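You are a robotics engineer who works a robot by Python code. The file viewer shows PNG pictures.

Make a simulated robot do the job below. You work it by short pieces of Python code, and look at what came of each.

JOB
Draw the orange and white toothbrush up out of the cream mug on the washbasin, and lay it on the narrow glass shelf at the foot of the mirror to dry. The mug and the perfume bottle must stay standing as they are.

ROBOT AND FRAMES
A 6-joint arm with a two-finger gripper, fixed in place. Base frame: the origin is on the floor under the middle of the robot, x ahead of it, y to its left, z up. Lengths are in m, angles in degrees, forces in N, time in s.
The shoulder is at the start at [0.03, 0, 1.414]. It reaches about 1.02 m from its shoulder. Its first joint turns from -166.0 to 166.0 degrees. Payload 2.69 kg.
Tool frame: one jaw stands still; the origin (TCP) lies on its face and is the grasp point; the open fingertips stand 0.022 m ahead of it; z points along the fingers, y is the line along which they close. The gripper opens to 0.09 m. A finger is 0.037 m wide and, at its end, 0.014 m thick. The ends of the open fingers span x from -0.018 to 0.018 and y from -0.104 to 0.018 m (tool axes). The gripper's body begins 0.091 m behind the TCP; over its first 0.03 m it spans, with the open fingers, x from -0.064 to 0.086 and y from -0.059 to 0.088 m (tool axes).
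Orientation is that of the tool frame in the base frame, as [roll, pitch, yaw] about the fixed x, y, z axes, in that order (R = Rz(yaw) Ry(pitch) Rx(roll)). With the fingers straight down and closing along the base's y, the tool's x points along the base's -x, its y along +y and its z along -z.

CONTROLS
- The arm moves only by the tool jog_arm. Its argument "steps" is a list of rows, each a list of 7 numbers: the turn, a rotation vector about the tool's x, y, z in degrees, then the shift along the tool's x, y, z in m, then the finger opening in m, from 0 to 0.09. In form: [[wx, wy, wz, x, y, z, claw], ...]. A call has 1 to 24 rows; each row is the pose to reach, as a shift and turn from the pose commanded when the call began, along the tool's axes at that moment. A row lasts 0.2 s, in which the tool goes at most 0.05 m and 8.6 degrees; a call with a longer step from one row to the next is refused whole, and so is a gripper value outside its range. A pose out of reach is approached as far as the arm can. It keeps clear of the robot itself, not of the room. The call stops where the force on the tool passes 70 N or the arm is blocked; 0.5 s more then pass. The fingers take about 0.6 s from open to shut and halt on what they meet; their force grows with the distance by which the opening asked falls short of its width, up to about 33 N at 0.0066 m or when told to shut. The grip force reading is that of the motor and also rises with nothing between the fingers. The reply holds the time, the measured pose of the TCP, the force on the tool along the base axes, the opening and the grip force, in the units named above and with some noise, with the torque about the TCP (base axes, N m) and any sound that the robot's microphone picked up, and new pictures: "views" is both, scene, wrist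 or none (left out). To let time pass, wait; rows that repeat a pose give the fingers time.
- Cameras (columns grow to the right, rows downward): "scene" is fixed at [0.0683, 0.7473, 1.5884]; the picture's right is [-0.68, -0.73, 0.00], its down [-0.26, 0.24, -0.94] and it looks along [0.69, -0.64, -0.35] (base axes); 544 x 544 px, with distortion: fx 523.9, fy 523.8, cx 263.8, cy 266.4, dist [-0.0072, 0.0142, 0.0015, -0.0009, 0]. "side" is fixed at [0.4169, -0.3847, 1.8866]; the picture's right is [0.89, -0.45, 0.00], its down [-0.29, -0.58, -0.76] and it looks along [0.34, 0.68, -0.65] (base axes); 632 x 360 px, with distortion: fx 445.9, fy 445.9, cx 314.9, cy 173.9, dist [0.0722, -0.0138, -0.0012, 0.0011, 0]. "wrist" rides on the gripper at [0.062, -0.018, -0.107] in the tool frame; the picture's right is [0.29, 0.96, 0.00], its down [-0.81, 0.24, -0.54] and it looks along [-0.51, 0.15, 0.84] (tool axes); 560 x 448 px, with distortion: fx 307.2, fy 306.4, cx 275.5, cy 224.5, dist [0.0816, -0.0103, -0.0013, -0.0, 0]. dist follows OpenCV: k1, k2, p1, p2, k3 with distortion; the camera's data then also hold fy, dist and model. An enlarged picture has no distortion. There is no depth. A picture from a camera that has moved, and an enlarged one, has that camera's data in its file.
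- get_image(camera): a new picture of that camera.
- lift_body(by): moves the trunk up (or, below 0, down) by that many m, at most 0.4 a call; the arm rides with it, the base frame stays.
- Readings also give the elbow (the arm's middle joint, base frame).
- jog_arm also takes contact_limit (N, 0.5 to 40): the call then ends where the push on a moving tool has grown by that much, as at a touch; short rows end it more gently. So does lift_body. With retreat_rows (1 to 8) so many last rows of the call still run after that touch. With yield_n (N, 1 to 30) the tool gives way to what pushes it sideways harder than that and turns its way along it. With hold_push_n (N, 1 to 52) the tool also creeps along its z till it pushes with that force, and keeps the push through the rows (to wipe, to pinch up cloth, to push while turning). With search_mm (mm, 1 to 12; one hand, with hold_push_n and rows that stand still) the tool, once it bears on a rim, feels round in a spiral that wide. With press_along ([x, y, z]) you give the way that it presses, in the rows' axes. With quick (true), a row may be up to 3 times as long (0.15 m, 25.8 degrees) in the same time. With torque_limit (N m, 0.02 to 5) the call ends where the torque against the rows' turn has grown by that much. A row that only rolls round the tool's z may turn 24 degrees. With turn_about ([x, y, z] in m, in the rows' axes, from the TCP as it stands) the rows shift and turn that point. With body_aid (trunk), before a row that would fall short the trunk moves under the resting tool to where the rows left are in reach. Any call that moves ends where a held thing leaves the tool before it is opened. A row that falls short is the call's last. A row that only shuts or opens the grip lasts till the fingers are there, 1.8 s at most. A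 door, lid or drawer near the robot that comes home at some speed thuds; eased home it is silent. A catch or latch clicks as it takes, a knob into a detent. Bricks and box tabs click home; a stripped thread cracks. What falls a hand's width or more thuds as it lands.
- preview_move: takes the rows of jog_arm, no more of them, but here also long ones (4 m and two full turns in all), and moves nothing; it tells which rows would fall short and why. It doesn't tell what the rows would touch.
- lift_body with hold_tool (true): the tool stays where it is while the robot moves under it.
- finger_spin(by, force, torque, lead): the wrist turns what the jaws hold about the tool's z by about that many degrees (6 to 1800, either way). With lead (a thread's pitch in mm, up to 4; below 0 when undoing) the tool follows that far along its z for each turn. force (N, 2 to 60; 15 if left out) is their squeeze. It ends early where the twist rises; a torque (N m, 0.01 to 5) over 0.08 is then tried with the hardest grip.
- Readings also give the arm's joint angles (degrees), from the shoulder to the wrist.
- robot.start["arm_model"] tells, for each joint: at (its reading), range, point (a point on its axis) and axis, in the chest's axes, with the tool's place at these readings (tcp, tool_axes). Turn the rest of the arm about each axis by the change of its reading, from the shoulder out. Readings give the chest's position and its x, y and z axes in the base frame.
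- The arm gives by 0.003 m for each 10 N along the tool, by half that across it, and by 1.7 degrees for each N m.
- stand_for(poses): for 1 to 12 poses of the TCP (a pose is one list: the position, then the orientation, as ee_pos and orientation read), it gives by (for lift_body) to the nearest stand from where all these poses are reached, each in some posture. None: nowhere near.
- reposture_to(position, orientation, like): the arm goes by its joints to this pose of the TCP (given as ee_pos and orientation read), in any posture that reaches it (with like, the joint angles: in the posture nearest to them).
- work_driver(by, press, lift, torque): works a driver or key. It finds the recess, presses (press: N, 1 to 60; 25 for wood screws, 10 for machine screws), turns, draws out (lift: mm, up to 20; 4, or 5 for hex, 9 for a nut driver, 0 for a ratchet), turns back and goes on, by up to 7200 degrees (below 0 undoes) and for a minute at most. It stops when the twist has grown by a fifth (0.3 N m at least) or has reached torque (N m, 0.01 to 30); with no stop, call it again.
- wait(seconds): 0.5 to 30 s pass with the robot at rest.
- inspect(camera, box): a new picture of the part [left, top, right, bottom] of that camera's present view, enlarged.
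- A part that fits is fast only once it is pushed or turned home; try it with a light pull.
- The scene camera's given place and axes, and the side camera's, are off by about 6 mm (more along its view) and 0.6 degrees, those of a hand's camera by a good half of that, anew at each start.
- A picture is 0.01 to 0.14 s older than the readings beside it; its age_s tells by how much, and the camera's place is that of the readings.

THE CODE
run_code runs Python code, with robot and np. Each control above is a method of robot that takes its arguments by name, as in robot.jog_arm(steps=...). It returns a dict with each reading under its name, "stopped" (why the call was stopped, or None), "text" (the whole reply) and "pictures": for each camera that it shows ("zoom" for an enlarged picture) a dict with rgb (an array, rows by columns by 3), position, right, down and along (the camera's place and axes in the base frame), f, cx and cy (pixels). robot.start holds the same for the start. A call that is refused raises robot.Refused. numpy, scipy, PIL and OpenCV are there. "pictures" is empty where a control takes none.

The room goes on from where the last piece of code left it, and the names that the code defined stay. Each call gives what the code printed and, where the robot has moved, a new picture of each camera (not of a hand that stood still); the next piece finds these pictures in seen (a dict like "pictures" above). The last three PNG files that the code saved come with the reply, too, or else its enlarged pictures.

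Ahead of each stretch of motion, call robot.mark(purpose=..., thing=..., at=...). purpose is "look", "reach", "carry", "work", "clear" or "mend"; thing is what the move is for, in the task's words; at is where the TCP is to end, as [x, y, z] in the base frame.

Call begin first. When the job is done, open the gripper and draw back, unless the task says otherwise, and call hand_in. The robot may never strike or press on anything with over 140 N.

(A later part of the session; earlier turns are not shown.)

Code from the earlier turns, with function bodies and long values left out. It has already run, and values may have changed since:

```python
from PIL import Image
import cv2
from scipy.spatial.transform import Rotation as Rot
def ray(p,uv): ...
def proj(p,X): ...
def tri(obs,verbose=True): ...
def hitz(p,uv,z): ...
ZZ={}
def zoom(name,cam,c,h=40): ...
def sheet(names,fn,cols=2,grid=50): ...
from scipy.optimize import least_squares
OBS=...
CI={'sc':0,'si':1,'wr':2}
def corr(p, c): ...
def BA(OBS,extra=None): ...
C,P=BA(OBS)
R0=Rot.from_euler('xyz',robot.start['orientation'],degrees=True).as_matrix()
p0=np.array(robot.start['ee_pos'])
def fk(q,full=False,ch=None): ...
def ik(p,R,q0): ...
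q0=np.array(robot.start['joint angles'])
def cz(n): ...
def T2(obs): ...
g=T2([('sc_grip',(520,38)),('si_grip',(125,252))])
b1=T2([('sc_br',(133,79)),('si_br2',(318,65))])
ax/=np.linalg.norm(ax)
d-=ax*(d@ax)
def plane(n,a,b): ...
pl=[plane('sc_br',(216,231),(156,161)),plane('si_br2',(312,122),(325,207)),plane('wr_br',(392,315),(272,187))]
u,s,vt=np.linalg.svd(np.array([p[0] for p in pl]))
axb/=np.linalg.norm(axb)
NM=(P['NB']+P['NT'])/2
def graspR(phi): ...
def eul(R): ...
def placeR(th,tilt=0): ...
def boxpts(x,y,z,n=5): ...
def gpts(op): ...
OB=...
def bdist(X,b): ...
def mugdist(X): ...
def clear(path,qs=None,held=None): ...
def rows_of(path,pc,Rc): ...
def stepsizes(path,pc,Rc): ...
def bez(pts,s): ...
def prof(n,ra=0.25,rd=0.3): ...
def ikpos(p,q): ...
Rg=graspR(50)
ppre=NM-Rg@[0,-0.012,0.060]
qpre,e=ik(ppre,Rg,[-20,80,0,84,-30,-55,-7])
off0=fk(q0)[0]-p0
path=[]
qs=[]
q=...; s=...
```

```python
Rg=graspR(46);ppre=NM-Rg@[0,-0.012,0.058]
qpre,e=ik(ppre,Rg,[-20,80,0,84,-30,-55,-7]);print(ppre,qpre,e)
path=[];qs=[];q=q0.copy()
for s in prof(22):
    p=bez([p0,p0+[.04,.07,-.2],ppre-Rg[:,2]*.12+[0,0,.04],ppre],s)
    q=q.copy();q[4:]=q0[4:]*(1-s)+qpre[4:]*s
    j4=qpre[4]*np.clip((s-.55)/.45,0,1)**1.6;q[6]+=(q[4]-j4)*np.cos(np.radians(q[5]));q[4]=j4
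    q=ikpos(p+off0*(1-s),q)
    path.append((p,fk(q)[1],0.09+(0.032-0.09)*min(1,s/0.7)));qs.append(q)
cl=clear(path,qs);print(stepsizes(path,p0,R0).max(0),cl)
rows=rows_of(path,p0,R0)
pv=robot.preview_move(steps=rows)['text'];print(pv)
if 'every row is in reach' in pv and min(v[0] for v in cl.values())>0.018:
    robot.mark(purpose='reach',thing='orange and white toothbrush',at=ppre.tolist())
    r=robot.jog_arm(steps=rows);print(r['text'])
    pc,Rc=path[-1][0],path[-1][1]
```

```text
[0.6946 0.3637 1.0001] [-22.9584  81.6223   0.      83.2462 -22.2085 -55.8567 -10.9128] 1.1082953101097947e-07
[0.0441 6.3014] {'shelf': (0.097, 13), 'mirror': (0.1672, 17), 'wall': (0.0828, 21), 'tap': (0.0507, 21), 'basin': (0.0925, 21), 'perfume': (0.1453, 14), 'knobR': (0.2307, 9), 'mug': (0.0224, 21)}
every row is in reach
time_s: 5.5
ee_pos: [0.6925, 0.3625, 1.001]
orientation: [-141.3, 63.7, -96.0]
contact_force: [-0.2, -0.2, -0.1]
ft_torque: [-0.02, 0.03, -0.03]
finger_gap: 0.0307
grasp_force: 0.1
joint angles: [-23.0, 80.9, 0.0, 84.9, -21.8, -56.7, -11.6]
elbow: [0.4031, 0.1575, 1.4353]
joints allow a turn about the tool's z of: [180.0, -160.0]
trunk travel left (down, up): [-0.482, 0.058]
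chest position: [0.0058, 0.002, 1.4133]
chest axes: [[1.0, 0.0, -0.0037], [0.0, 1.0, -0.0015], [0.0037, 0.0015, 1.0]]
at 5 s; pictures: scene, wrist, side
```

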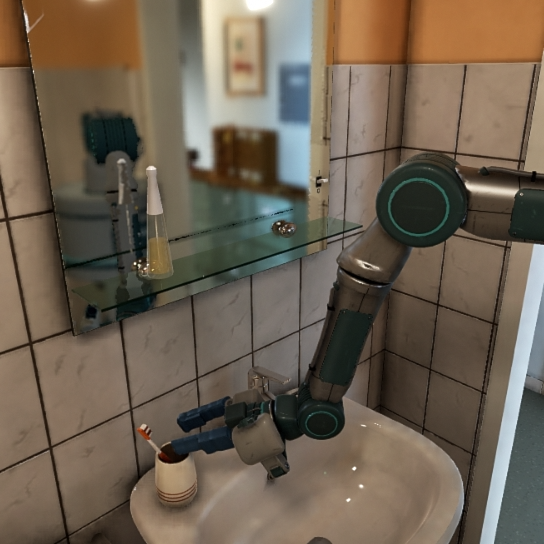

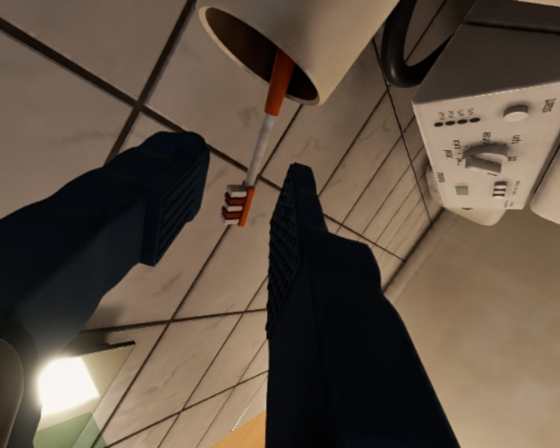

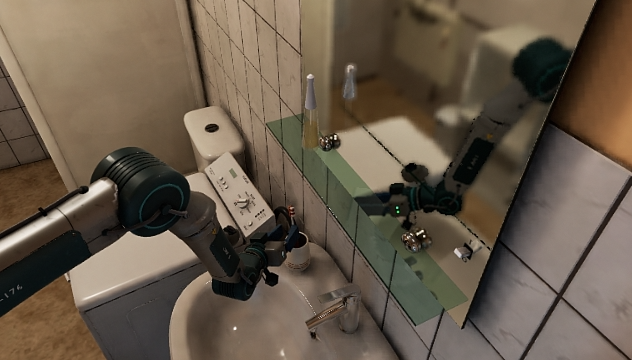

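```python
def pose(r): return np.array(r['ee_pos']),Rot.from_euler('xyz',r['orientation'],degrees=True).as_matrix()
p1,R1=pose(r);print(p1-pc,np.degrees(Rot.from_matrix(Rc.T@R1).as_rotvec()))
zoom('wr_b1','wrist',(265,145),90)
zoom('sc_b1','scene',(180,440),48)
zoom('si_b1','side',(288,230),32)
for n in('wr_b1','sc_b1','si_b1'):
    q=cz(n);im=np.ascontiguousarray((255*(ZZ[n]['rgb']/255.)**0.6).astype(np.uint8))
    for k in('NB','NT','TIP','RC'):
        uv=proj(q,P[k]);print(n,k,uv.round(0));cv2.circle(im,tuple(int(round(a)) for a in uv),2,(0,255,0),-1)
    for x in(-.015,.015):
        for y in(0,.008):
            uv=proj(q,p1+R1@[x,y,.022]);print(n,x,y,uv.round(0));cv2.circle(im,tuple(int(round(a)) for a in uv),2,(255,0,0) if y==0 else (255,255,0),-1)
    Image.fromarray(im).save(n+'.png')
```

```text
[-0.0021 -0.0012  0.0009] [ 0.0973  0.2803 -0.1677]
wr_b1 NB [281. 160.]
wr_b1 NT [235. 337.]
wr_b1 TIP [204. 435.]
wr_b1 RC [262.  45.]
wr_b1 -0.015 0 [288. 415.]
wr_b1 -0.015 0.008 [328. 425.]
wr_b1 0.015 0 [336. 273.]
wr_b1 0.015 0.008 [380. 286.]
sc_b1 NB [158. 343.]
sc_b1 NT [ 94. 269.]
sc_b1 TIP [ 37. 211.]
sc_b1 RC [235. 344.]
sc_b1 -0.015 0 [211. 285.]
sc_b1 -0.015 0.008 [208. 309.]
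sc_b1 0.015 0 [257. 340.]
sc_b1 0.015 0.008 [254. 363.]
si_b1 NB [353. 183.]
si_b1 NT [336. 105.]
si_b1 TIP [329.  45.]
si_b1 RC [366. 236.]
si_b1 -0.015 0 [285. 149.]
si_b1 -0.015 0.008 [270. 149.]
si_b1 0.015 0 [296. 206.]
si_b1 0.015 0.008 [281. 206.]
at 5 s; pictures: wr_b1.png, sc_b1.png, si_b1.png
```

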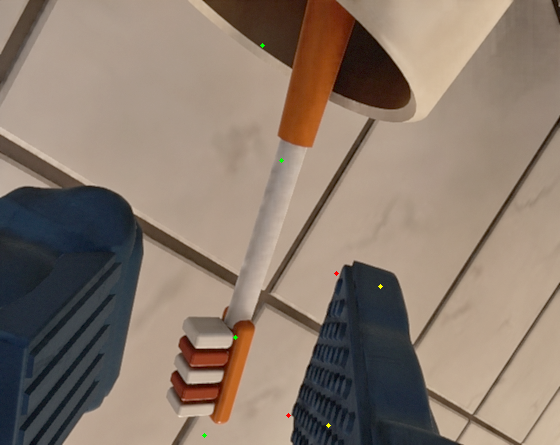

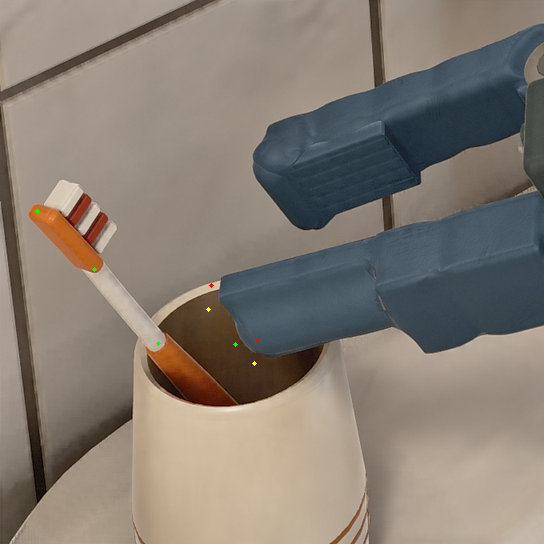

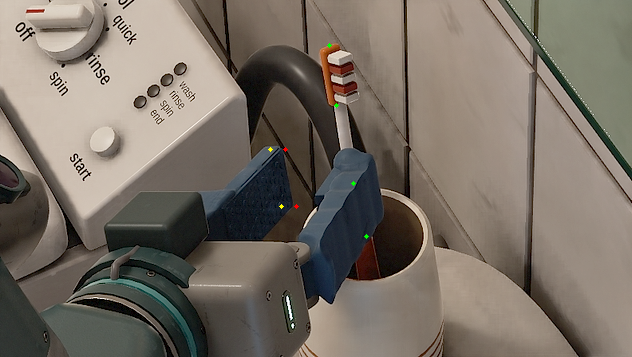

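```python
OBS['NB']=OBS['NB'][:3]+[('wr_b1',(296,140)),('sc_b1',(157,342))]
OBS['NT']=OBS['NT'][:2]+[('wr_b1',(239,316)),('sc_b1',(94,269))]
FT=[('wr_b1',(346,266),p1,R1,1),('sc_b1',(221,277),p1,R1,-1),('si_b1',(282,149),p1,R1,-1),('si_b1',(292,203),p1,R1,1),('sc_fing',(246,489),p0,R0,1)]
def extra(C,P):
    o=[]
    for n,uv,p,R,s in FT: o+=list((proj(corr(ZZ[n],C[CI[n[:2]]]),p+R@[s*.015,0,.022])-uv)/4)
    return o
C,P=BA(OBS,extra)
print(np.array(extra(C,P)).reshape(-1,2)*4)
for k in('NB','NT','TIP','RC'): print(k,R1.T@(P[k]-p1))
def totool(X): return R1.T@(X-p1)
print('pad rear -x',totool(T2([('sc_b1',(384,137)),('wr_b1',(0,445))])))
# moving finger tip
def hitx(n,uv,x):
    o,d=ray(cz(n),uv);o=totool(o);d=R1.T@d;return o+d*(x-o[0])/d[0]
for uv in[(296,168),(330,207),(385,137),(420,175),(262,170),(305,226)]: print(uv,hitx('sc_b1',uv,-.014),hitx('sc_b1',uv,.014))
print(totool(T2([('sc_b1',(330,207)),('wr_b1',(128,256))])))
# neck width
for a,b,k in[((282,148),(306,150),'NB'),((231,310),(254,314),'NT'),((308,0),(356,10),'NB')]:
    o,d1=ray(cz('wr_b1'),a);o,d2=ray(cz('wr_b1'),b);print(k,np.linalg.norm(d1-d2)*np.linalg.norm(P[k]-o))
```

```text
cost 20.363383296677263
[[-3.387  -5.4655 -4.1838 -0.2038 -0.3987  0.5267]
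 [ 1.7163  2.9396  0.3222 -0.1233 -0.0288 -0.086 ]
 [-1.5418 -0.2183  5.3916  0.0938  0.0156 -0.2276]]
FL [0.7187 0.4681 1.2763] [1.  1.  0.7] [[-0.4, -0.8], [-0.0, 0.3], [0.1, -0.3]]
BL [0.8191 0.4675 1.2763] [1.4 1.2 0.9] [[-0.5, -0.5], [-0.2, 0.9]]
FR [ 0.7174 -0.1296  1.2763] [1.3 1.2 0.8] [[-0.8, -0.6], [0.3, 0.0], [0.1, -0.9]]
BR [ 0.8171 -0.1294  1.2763] [1.5 1.3 1. ] [[-0.9, 0.3], [-0.5, -0.0], [-0.8, -0.1]]
MR [ 0.8198 -0.1353  1.1964] [1.6 1.3 1.2] [[0.1, -0.1], [0.1, 0.0], [0.1, -0.0]]
O [ 0.8186 -0.1005  1.339 ] [1.5 1.2 1. ] [[0.9, 0.2], [0.5, -0.5], [0.3, -0.1]]
I [ 0.8185 -0.1004  1.3792] [1.5 1.2 1. ] [[1.6, 1.0], [0.3, 0.1], [0.6, 0.9]]
bot [0.7744 0.336  1.4544] [1.3 1.3 1. ] [[-0.3, -0.4], [-0.1, 0.5]]
ovf [0.6919 0.1637 0.8059] [1.4 1.1 1.4] [[0.1, 0.1], [0.1, -0.2], [-0.0, -0.1]]
lvL [0.6894 0.1342 1.0182] [1.1 1.  1. ] [[0.3, 0.1], [-0.2, 0.4], [0.2, 0.9]]
lvR [0.6896 0.1155 1.0183] [1.1 1.  1.1] [[-0.8, -0.6], [-0.5, 1.0], [0.2, -0.1]]
NB [0.7448 0.3855 0.9614] [0.8 0.9 0.6] [[0.6, 1.1], [0.3, -0.5], [2.1, -0.2], [-2.2, 0.0], [0.5, 1.5]]
NT [0.7468 0.4031 0.999 ] [0.7 0.9 0.6] [[-0.5, -1.6], [-1.7, -0.3], [2.5, -0.2], [-0.2, -1.2]]
TIP [0.7498 0.4179 1.0263] [1.  0.9 0.8] [[1.6, 1.7], [0.1, -2.0], [-0.4, 2.2]]
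RC [0.7408 0.3607 0.9494] [1.  0.9 1. ] [[-1.1, -0.8], [-0.2, 0.0], [-0.4, -1.9]]
[[-1.4763  0.6821]
 [-2.4396  0.4525]
 [-0.0065 -1.4616]
 [ 1.0471  1.9541]
 [-0.8961 -0.2201]]
NB [ 0.0229 -0.0119  0.0646]
NT [-0.0186 -0.0125  0.064 ]
TIP [-0.0498 -0.0127  0.066 ]
RC [ 0.0448 -0.0215  0.0503]
[0.707  0.3231 1.0247] res mm [np.float64(1.8), np.float64(1.8)]
pad rear -x [-0.0045 -0.0422 -0.023 ]
(296, 168) [-0.014  -0.0334  0.0007] [ 0.014  -0.0573  0.0174]
(330, 207) [-0.014  -0.0156 -0.0126] [ 0.014  -0.0388  0.0035]
(385, 137) [-0.014  -0.036  -0.0291] [ 0.014  -0.06   -0.0136]
(420, 175) [-0.014  -0.0185 -0.0421] [ 0.014  -0.0418 -0.0272]
(262, 170) [-0.014  -0.0361  0.0125] [ 0.014  -0.0601  0.0298]
(305, 226) [-0.014  -0.0111 -0.0048] [ 0.014  -0.0341  0.0117]
[0.719  0.3364 0.9981] res mm [np.float64(2.4), np.float64(2.4)]
[ 0.0129 -0.0349  0.003 ]
NB 0.004999695807437765
NT 0.00542807449896973
NB 0.009487191583536995
at 5 s; pictures: none, as the robot has not moved
```

```python
zoom('wr_mf','wrist',(165,195),75)
zoom('sc_mf','scene',(215,420),45)
zoom('wr_mf2','wrist',(110,290),158)
for n,g in(('wr_mf',.45),('sc_mf',.6),('wr_mf2',.45)):
    im=np.ascontiguousarray((255*(ZZ[n]['rgb']/255.)**g).astype(np.uint8))
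    Image.fromarray(im).resize((im.shape[1]*2,im.shape[0]*2),Image.LANCZOS).save(n+'.png')
```

```text
at 5 s; pictures: wr_mf.png, sc_mf.png, wr_mf2.png
```

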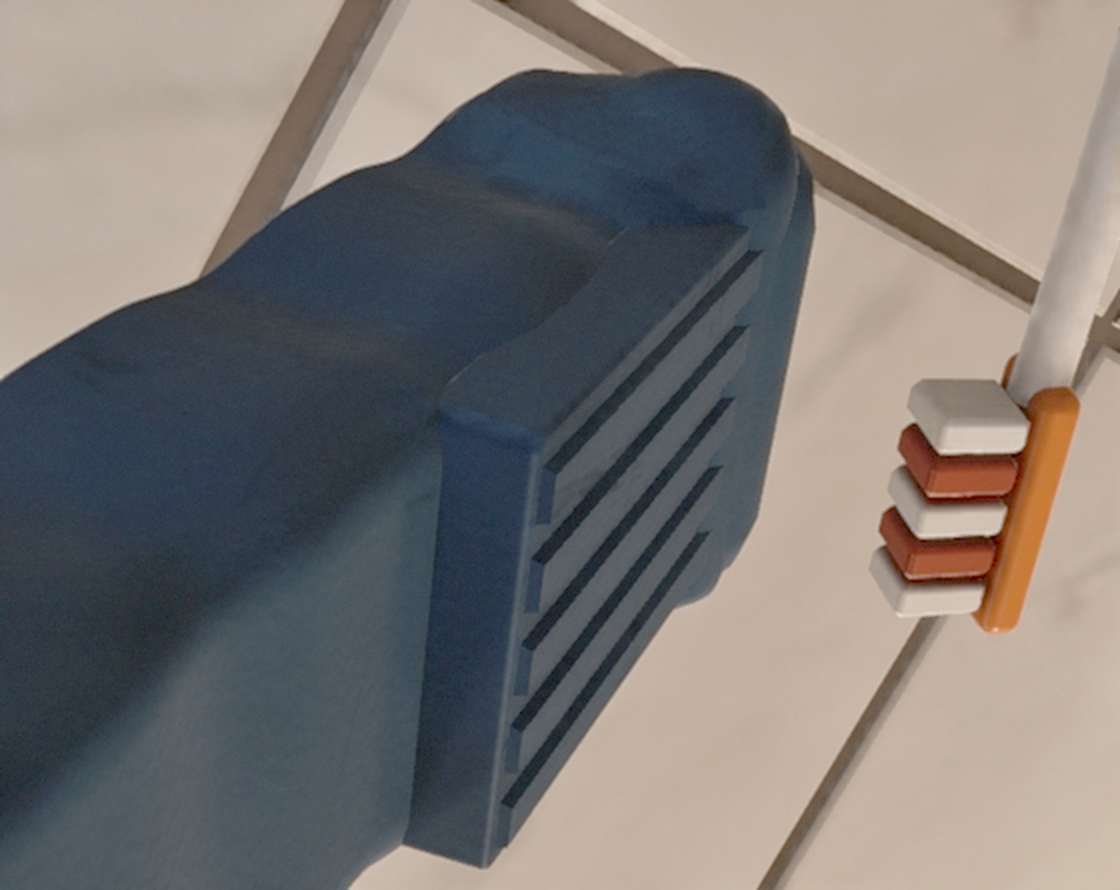

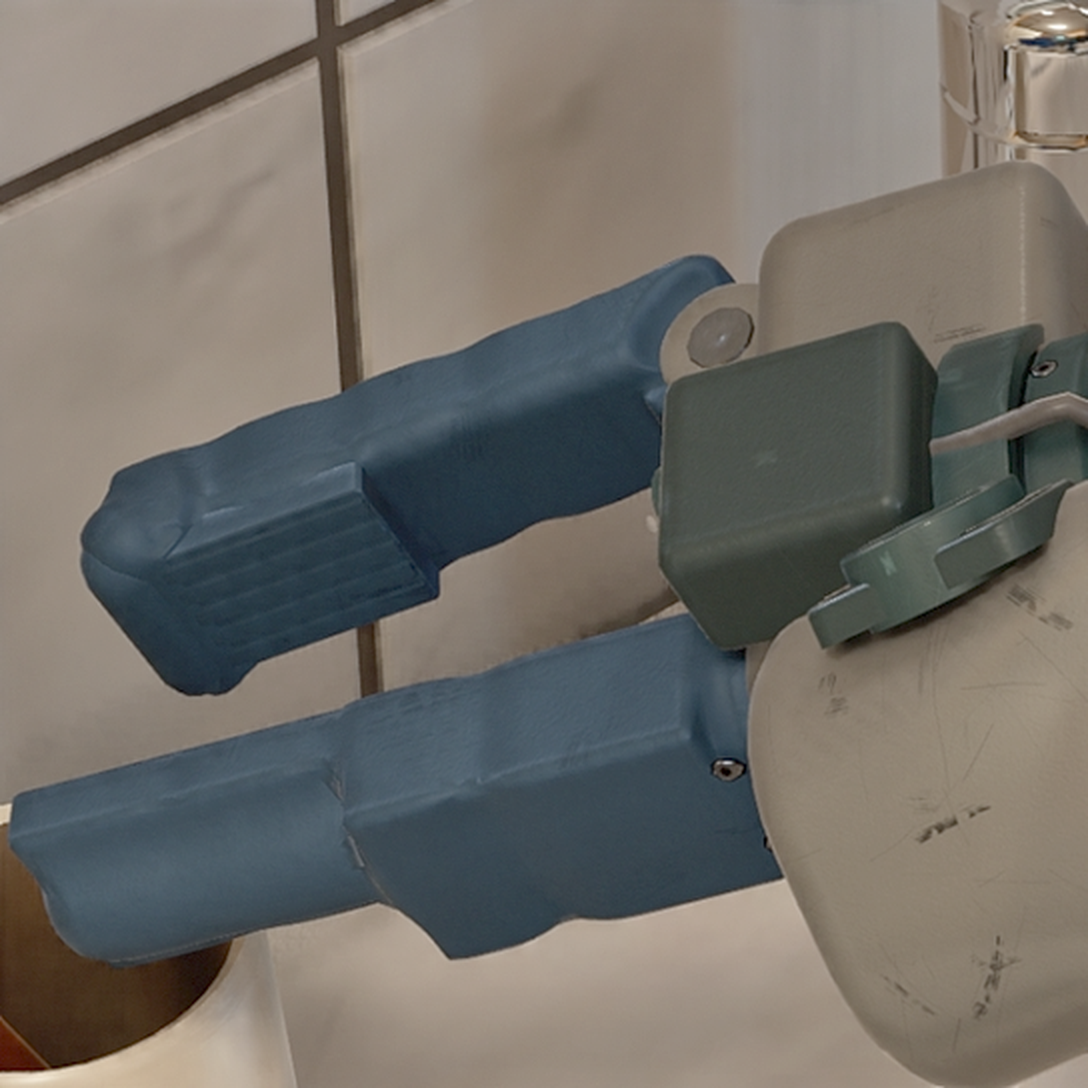

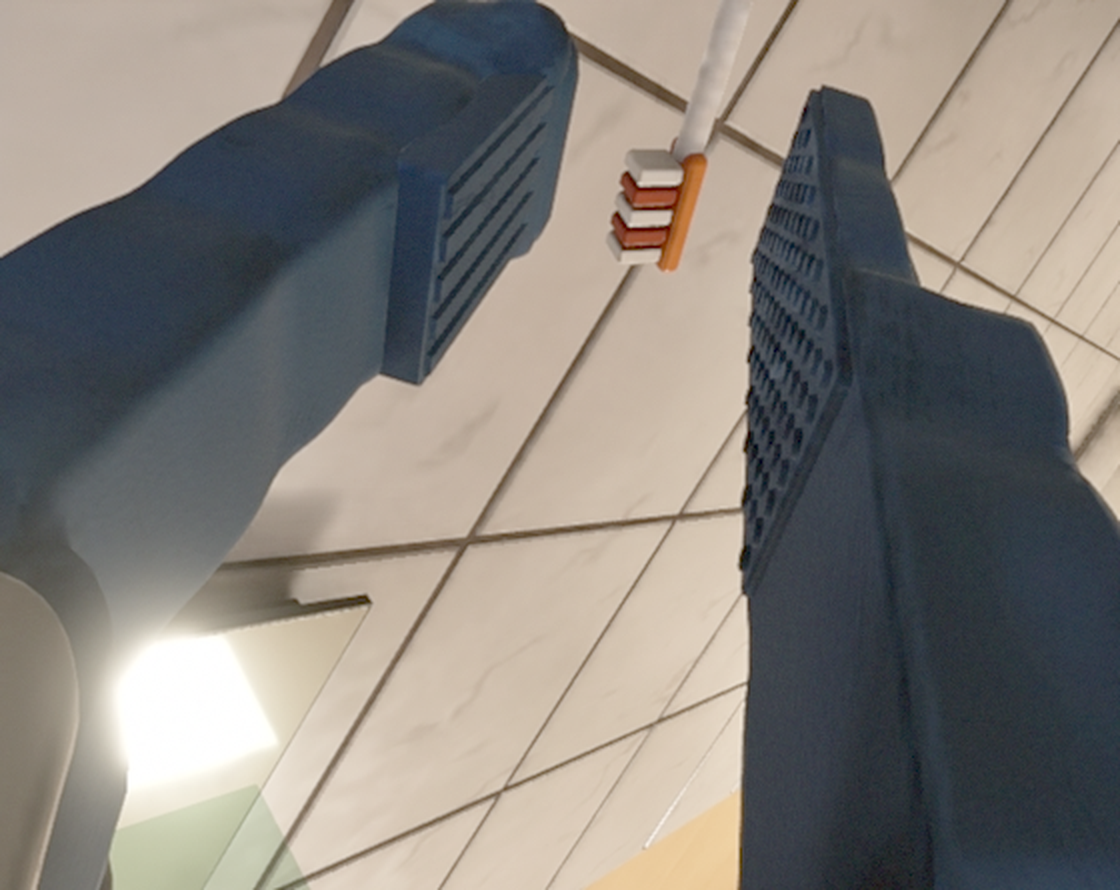

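```python
def h(uv): return ((uv[0]-.5)/2,(uv[1]-.5)/2)
J={}
for k,a,b in[('rear-x',(360,487),(487,866)),('rear+x',(438,597),(540,445)),('front+x',(226,660),(748,228)),('tip-x',(84,556),(757,520)),('tip+x',(168,682),(812,185))]:
    J[k]=totool(T2([('sc_mf',h(a)),('wr_mf',h(b))]));print(k,J[k])
for x in(-.015,-.018,-.021): print('hinge',hitx('sc_mf',h((721,337)),x))
o,d=ray(cz('sc_top'),(358,123));o=R0.T@(o-p0);d=R0.T@d
for x in(.015,.018,.021): print('hinge0',o+d*(x-o[0])/d[0])
for uv in[(762,250),(708,532),(503,808),(548,470)]: print(uv,hitx('wr_mf',h(uv),.0105 if uv[1]<500 else -.0095))
```

```text
[0.7019 0.3261 1.032 ] res mm [np.float64(0.9), np.float64(0.9)]
rear-x [-0.0122 -0.0386 -0.0271]
[0.7003 0.3147 1.0083] res mm [np.float64(0.5), np.float64(0.5)]
rear+x [ 0.0142 -0.0381 -0.0273]
[0.7215 0.3378 0.9974] res mm [np.float64(0.6), np.float64(0.6)]
front+x [ 0.0127 -0.0356  0.0059]
[0.7287 0.3565 1.0187] res mm [np.float64(3.0), np.float64(3.0)]
tip-x [-0.0149 -0.0346  0.0153]
[0.7266 0.3449 0.9938] res mm [np.float64(1.1), np.float64(1.1)]
tip+x [ 0.0126 -0.0337  0.015 ]
hinge [-0.015  -0.0463 -0.0847]
hinge [-0.018  -0.0437 -0.0861]
hinge [-0.021  -0.041  -0.0875]
hinge0 [ 0.015  -0.0422 -0.0819]
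hinge0 [ 0.018  -0.0359 -0.0816]
hinge0 [ 0.021  -0.0295 -0.0812]
(762, 250) [ 0.0105 -0.0344  0.0092]
(708, 532) [-0.0095 -0.0343  0.0068]
(503, 808) [-0.0095 -0.038  -0.0246]
(548, 470) [ 0.0105 -0.0383 -0.0227]
at 5 s; pictures: none, as the robot has not moved
```

```python
def go(path,**kw):
    global pc,Rc
    r=robot.jog_arm(steps=rows_of(path,pc,Rc),**kw);print(r['text'])
    if r['stopped'] is None: pc,Rc=path[-1][0],path[-1][1]
    else: print('STOPPED',r['stopped'])
    return r
NM=(P['NB']+P['NT'])/2
d=totool(NM)-np.array([0,-0.0036,0.003]);print(d)
path=[]
for s in prof(7,.3,.5):
    v=bez([[0,0,0],[d[0],d[1]*.15,d[2]*.4],[d[0],d[1]*.45,d[2]*.85],d],s)
    path.append((pc+R1@v,Rc,0.032-0.014*s))
robot.mark(purpose='reach',thing='orange and white toothbrush',at=(p1+R1@d).tolist())
r=go(path)
p2,R2=pose(r)
for k in('NB','NT','RC'): print(k,R2.T@(P[k]-p2))
def show(n,g=.55,pts=(),k=1):
    im=np.ascontiguousarray((255*(ZZ[n]['rgb']/255.)**g).astype(np.uint8))
    for X in pts:
        uv=proj(cz(n),X);cv2.circle(im,tuple(int(round(a)) for a in uv),2,(0,255,0),-1)
    Image.fromarray(im).resize((im.shape[1]*k,im.shape[0]*k),Image.LANCZOS).save(n+'.png')
zoom('wr_b2','wrist',(270,205),110);zoom('sc_b2','scene',(170,445),46);zoom('si_b2','side',(292,228),30)
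for n in('wr_b2','sc_b2','si_b2'): show(n,pts=[P['NB'],P['NT']])
```

```text
[ 0.0022 -0.0086  0.0613]
time_s: 8.0
ee_pos: [0.7424, 0.3948, 0.9802]
orientation: [-141.7, 63.8, -96.2]
contact_force: [1.4, 0.4, 0.4]
ft_torque: [-0.03, 0.0, 0.0]
finger_gap: 0.0187
grasp_force: 0.1
joint angles: [-23.9, 87.4, 0.0, 68.8, -23.8, -47.6, -7.0]
elbow: [0.401, 0.1637, 1.3962]
joints allow a turn about the tool's z of: [180.0, -160.0]
trunk travel left (down, up): [-0.482, 0.058]
chest position: [0.006, 0.0023, 1.4133]
chest axes: [[1.0, 0.0, -0.0038], [0.0, 1.0, -0.0017], [0.0038, 0.0017, 1.0]]
NB [ 0.0208 -0.0026  0.0023]
NT [-0.0207 -0.003   0.0018]
RC [ 0.0427 -0.0121 -0.012 ]
at 8 s; pictures: scene, wrist, side, wr_b2.png, sc_b2.png, si_b2.png
```

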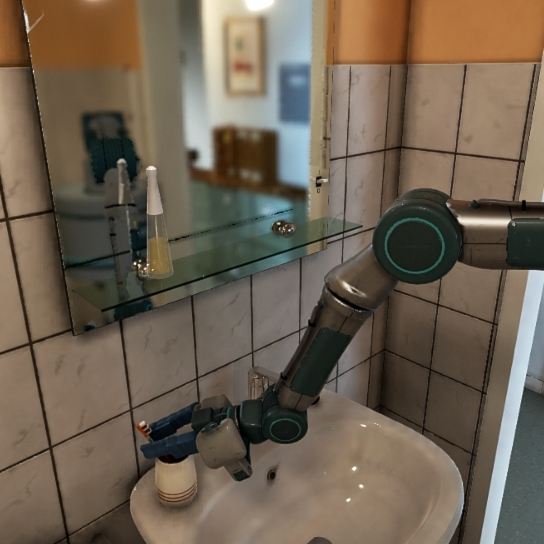

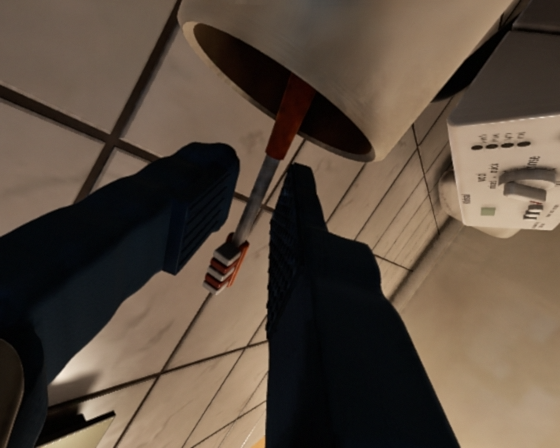

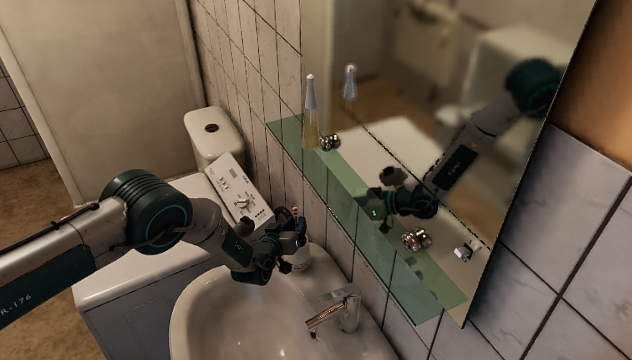

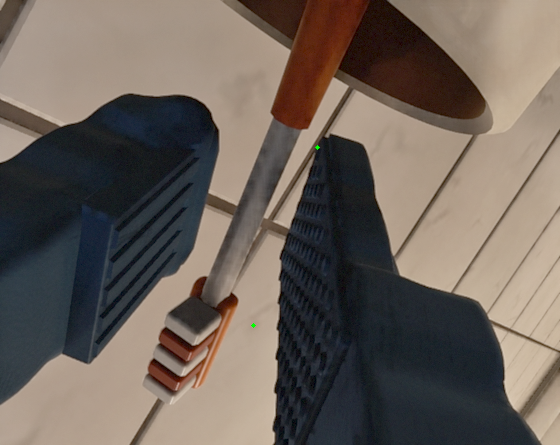

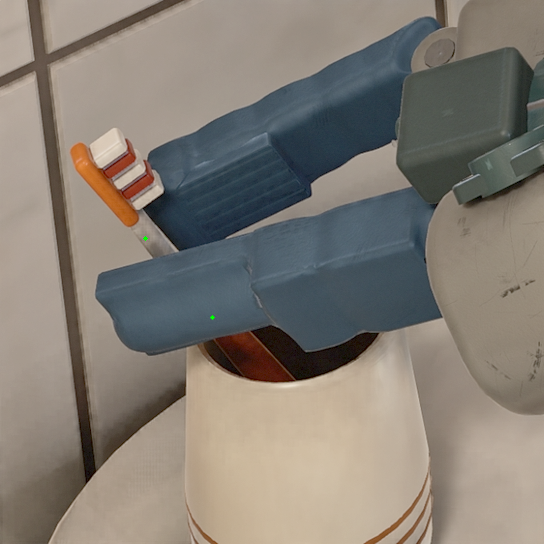

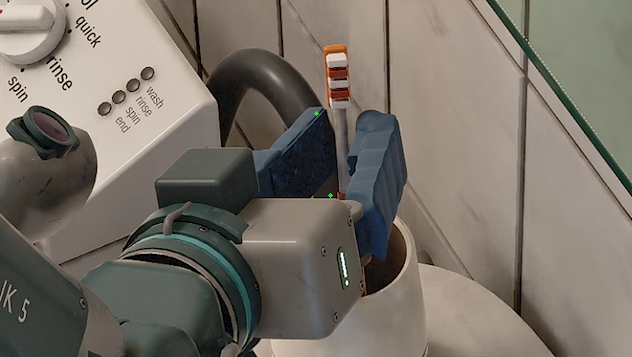

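```python
def t2(X): return R2.T@(X-p2)
NT2=T2([('wr_b2',(213,298)),('sc_b2',(137,215)),('si_b2',(339,104))])
NB2=T2([('wr_b2',(292,118)),('si_b2',(345,193))])
print(t2(NT2),t2(NB2),np.linalg.norm(NT2-NB2))
rim=[P['RC']+0.0312*np.array([np.cos(a),np.sin(a),0]) for a in np.linspace(0,2*np.pi,36)]
zoom('wr_b3','wrist',(280,150),150);zoom('sc_b3','scene',(170,460),50);zoom('si_b3','side',(295,235),40)
for n in('wr_b3','sc_b3','si_b3'): show(n,pts=rim+[NB2,NT2])
```

```text
[0.7574 0.4007 1.0001] res mm [np.float64(0.6), np.float64(1.2), np.float64(1.4)]
[0.7524 0.3853 0.9592] res mm [np.float64(0.2), np.float64(0.2)]
[-0.0211 -0.0125  0.0072] [ 0.0225 -0.0076  0.0082] 0.0439643977566464
at 8 s; pictures: wr_b3.png, sc_b3.png, si_b3.png
```

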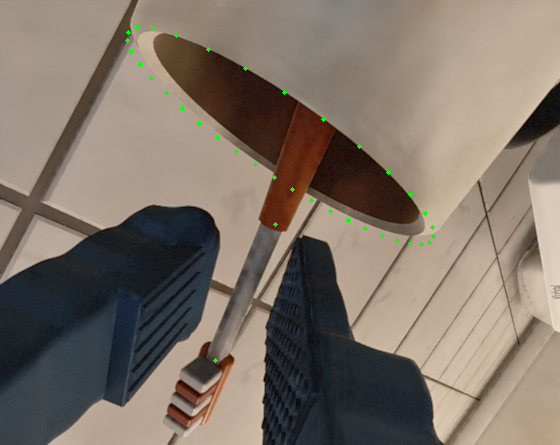

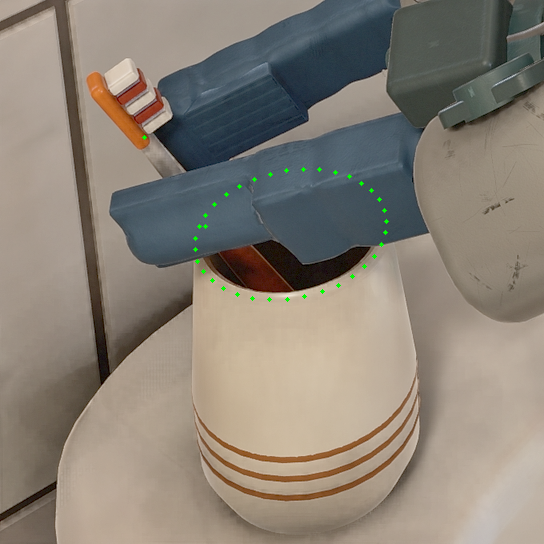

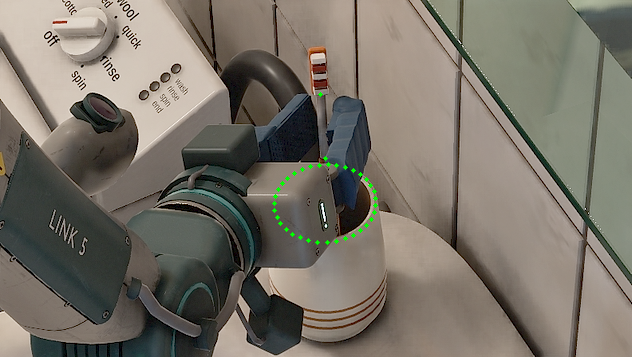

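```python
def axisfit(L):
    pl=[plane(*l) for l in L];N=np.array([p[0] for p in pl]);u,s,vt=np.linalg.svd(N);a=vt[2]*np.sign(vt[2][2]);print('sv',s)
    return a,pl
a2,pl=axisfit([('wr_b2',(213,298),(333,10)),('sc_b2',(137,215),(268,372)),('si_b2',(339,108),(345,193))])
print(a2,R2.T@a2, t2(NT2-a2*0.0415), proj(cz('wr_b2'),NT2-a2*0.0415),proj(cz('wr_b2'),NT2),proj(cz('si_b2'),NT2-a2*0.0415))
def hitx2(n,uv,x,p=None,R=None):
    p=p2 if p is None else p;R=R2 if R is None else R
    o,d=ray(cz(n),uv);o=R.T@(o-p);d=R.T@d;return o+d*(x-o[0])/d[0]
print('pad front',hitx2('wr_b2',(198,157),.0105),'tip',hitx2('wr_b2',(219,132),.0126),'rear',hitx2('wr_b2',(112,213),.0142))
zoom('wr_b4','wrist',(255,200),60);show('wr_b4',.5,k=2)
zoom('sc_b4','scene',(160,440),45);show('sc_b4',.6,k=2)
```

```text
sv [1.4887 0.8853 0.0045]
[0.1428 0.4122 0.8998] [-0.9951 -0.0863  0.048 ] [ 0.0202 -0.0089  0.0053] [281.831 134.357] [211.8609 300.3973] [344.8223 190.9321]
pad front [ 0.0105 -0.0225  0.0073] tip [ 0.0126 -0.0199  0.017 ] rear [ 0.0142 -0.031  -0.0264]
at 8 s; pictures: wr_b4.png, sc_b4.png
```

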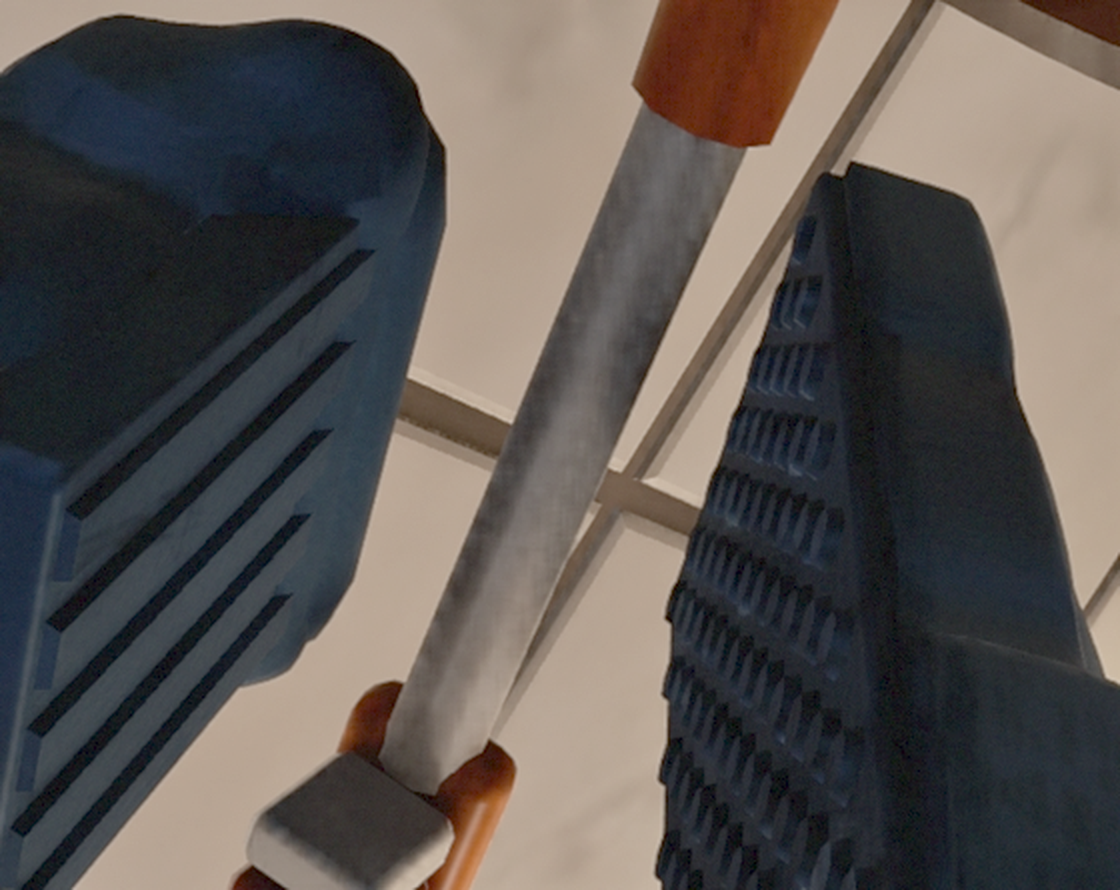

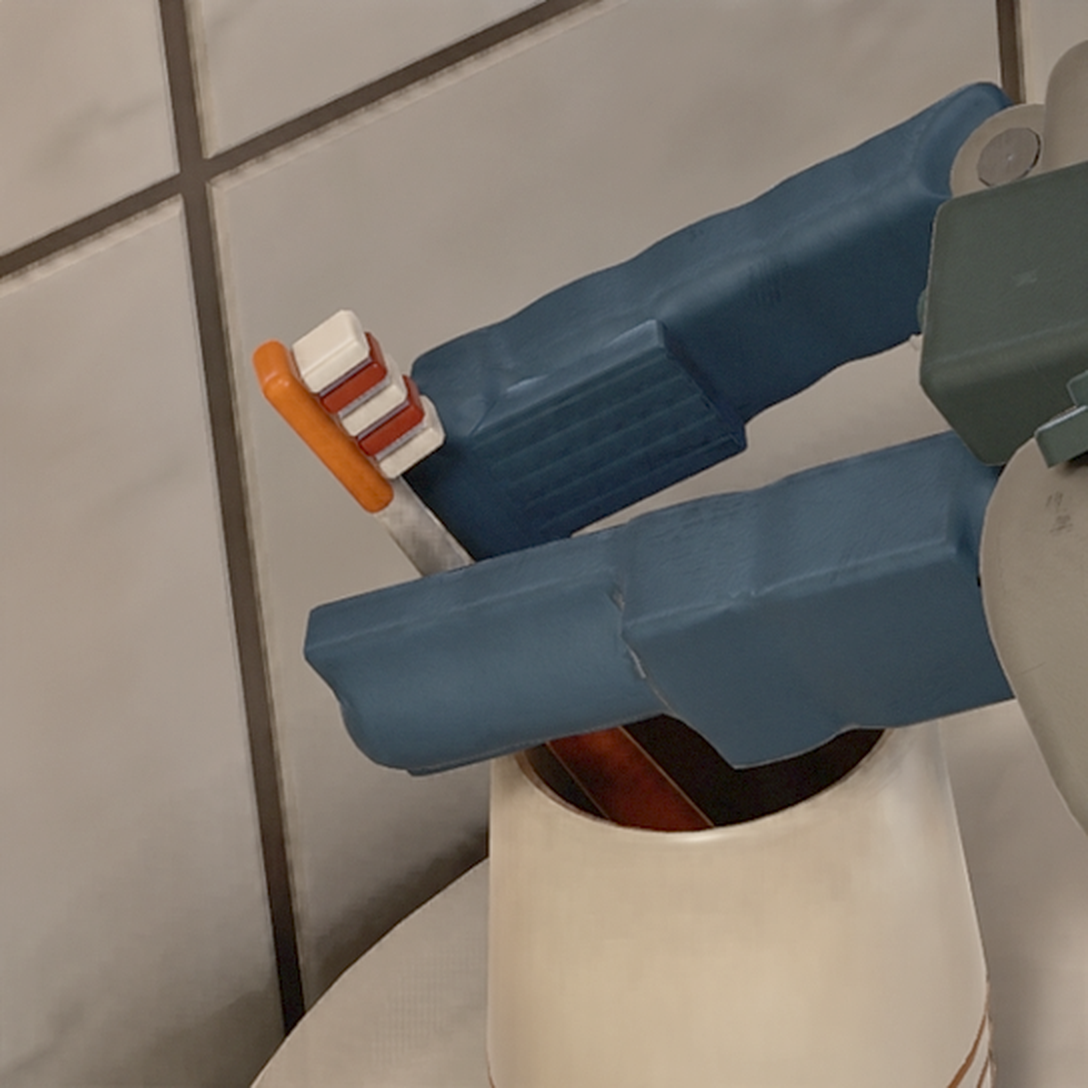

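```python
d=np.array([0.0005,-0.0055,0.0035]);path=[]
for s,op in((.35,.018),(.8,.015),(1,.012),(1,0),(1,0)):
    path.append((pc+R2@d*s,Rc@Rot.from_euler('z',5.3*s,degrees=True).as_matrix(),op))
robot.mark(purpose='reach',thing='orange and white toothbrush',at=(p2+R2@d).tolist())
r=go(path)
p3,R3=pose(r)
zoom('wr_c','wrist',(270,205),110);zoom('sc_c','scene',(170,460),50);zoom('si_c','side',(292,228),30)
for n in('wr_c','sc_c','si_c'): show(n,pts=rim[::2])
```

```text
time_s: 9.9
ee_pos: [0.747, 0.3917, 0.981]
orientation: [-150.5, 66.9, -106.4]
contact_force: [-0.9, -2.0, 5.6]
mean force: [-0.7, -1.44, 4.84]
ft_torque: [-0.16, -0.03, -0.03]
finger_gap: 0.011
grasp_force: 30.4
joint angles: [-23.7, 87.8, 0.0, 67.5, -23.9, -47.2, -1.6]
elbow: [0.402, 0.1641, 1.3911]
joints allow a turn about the tool's z of: [170.0, -170.0]
trunk travel left (down, up): [-0.482, 0.058]
chest position: [0.0053, 0.0016, 1.4134]
chest axes: [[1.0, 0.0, -0.0033], [0.0, 1.0, -0.0012], [0.0033, 0.0012, 1.0]]
at 10 s; pictures: scene, wrist, side, wr_c.png, sc_c.png, si_c.png
```

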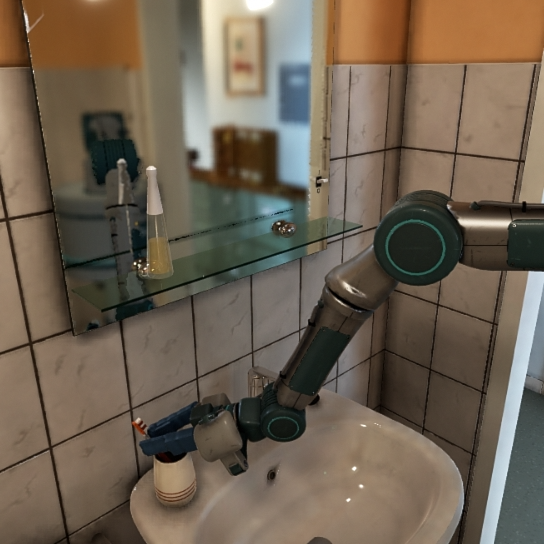

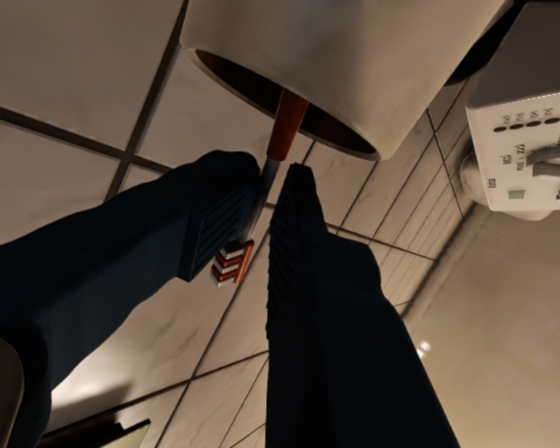

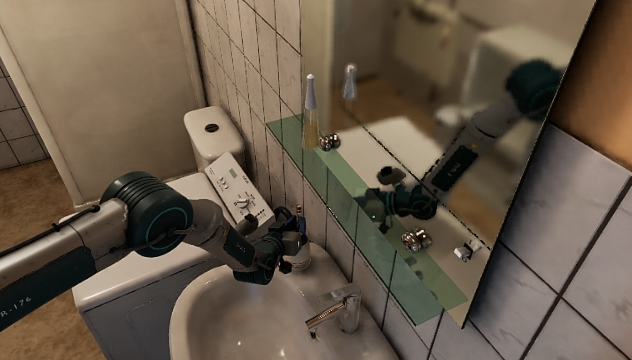

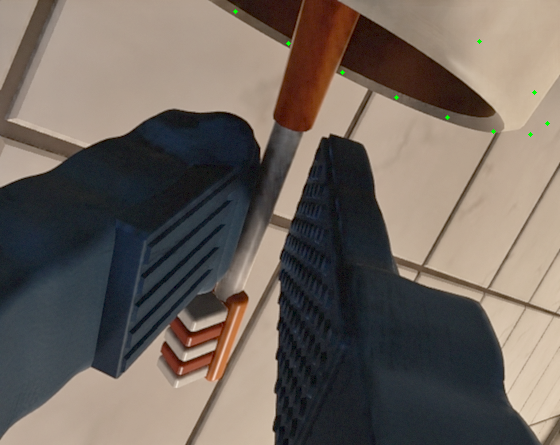

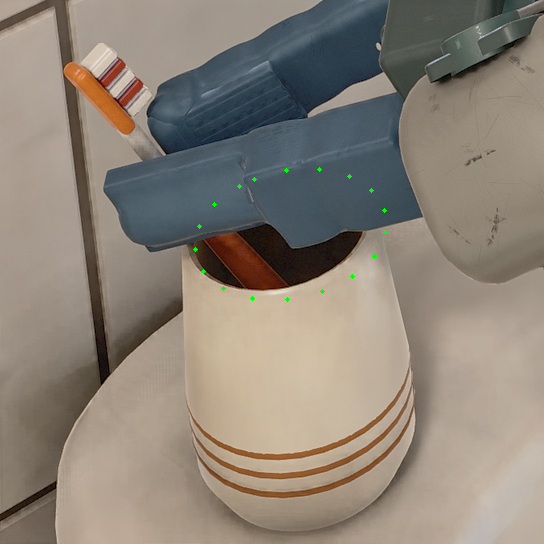

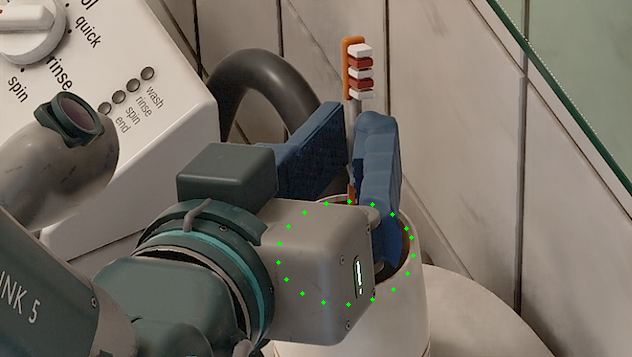

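```python
def t3(X): return R3.T@(X-p3)
NT3=T2([('wr_c',(226,291)),('sc_c',(133,127)),('si_c',(353,96))])
NB3=T2([('wr_c',(292,121)),('si_c',(354,184))])
print(t3(NT3),t3(NB3),np.linalg.norm(NT3-NB3))
a3,pl=axisfit([('wr_c',(226,291),(330,10)),('sc_c',(133,127),(262,283)),('si_c',(353,100),(354,184))])
print(a3,R3.T@a3)
print('tip',hitx2('wr_c',(260,150),.0126,p3,R3),'pad front',hitx2('wr_c',(243,172),.0105,p3,R3))
# rim from the wrist picture
pts=np.array([hitz(cz('sc_c'),uv,P['RC'][2]) for uv in[(196,255),(225,280),(275,290),(325,277),(355,248)]])
s=least_squares(lambda c:np.linalg.norm(pts[:,:2]-c,axis=1)-.0277,P['RC'][:2]);print(s.x,s.fun,s.x-P['RC'][:2])
for L in(.15,.16,.17): print(L,NT3-a3*L)
```

```text
[0.7655 0.4013 1.0006] res mm [np.float64(1.1), np.float64(1.4), np.float64(1.7)]
[0.7581 0.3859 0.9616] res mm [np.float64(0.8), np.float64(0.8)]
[-0.0237 -0.0104  0.0122] [ 0.0188 -0.0081  0.0107] 0.04258800256040383
sv [1.4957 0.8735 0.0027]
[0.1974 0.3995 0.8952] [-0.9957 -0.0407  0.0834]
tip [ 0.0126 -0.0131  0.009 ] pad front [ 0.0105 -0.0154  0.0021]
[0.7438 0.3628] [ 0.0004 -0.0008  0.0001  0.0007 -0.0005] [0.0031 0.002 ]
0.15 [0.7359 0.3414 0.8663]
0.16 [0.7339 0.3374 0.8574]
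0.17 [0.7319 0.3334 0.8484]
at 10 s; pictures: none, as the robot has not moved
```

```python
RC3=np.r_[s.x,P['RC'][2]]
end=NT3-a3*0.16
lift=(RC3-end);lift/=lift[2];print(lift)
path=[(pc+lift*0.04*u,Rc,0) for u in prof(4,.5,.4)]
robot.mark(purpose='carry',thing='orange and white toothbrush',at=(p3+lift*0.04).tolist())
r=go(path)
p4,R4=pose(r)
zoom('wr_d','wrist',(270,205),110);zoom('sc_d','scene',(170,450),58);zoom('si_d','side',(297,218),30)
for n in('wr_d','sc_d','si_d'): show(n,k=2)
```

```text
[0.1076 0.2763 1.    ]
time_s: 11.0
ee_pos: [0.7515, 0.4033, 1.0191]
orientation: [-151.0, 67.0, -106.7]
contact_force: [-0.1, 0.2, -0.2]
ft_torque: [-0.02, -0.03, 0.0]
finger_gap: 0.0099
grasp_force: 27.5
joint angles: [-24.4, 83.1, 0.0, 71.0, -23.6, -45.9, -1.0]
elbow: [0.4021, 0.1671, 1.423]
joints allow a turn about the tool's z of: [170.0, -170.0]
trunk travel left (down, up): [-0.482, 0.058]
chest position: [0.006, 0.0022, 1.4133]
chest axes: [[1.0, 0.0, -0.0038], [0.0, 1.0, -0.0016], [0.0038, 0.0016, 1.0]]
at 11 s; pictures: scene, wrist, side, wr_d.png, sc_d.png, si_d.png
```

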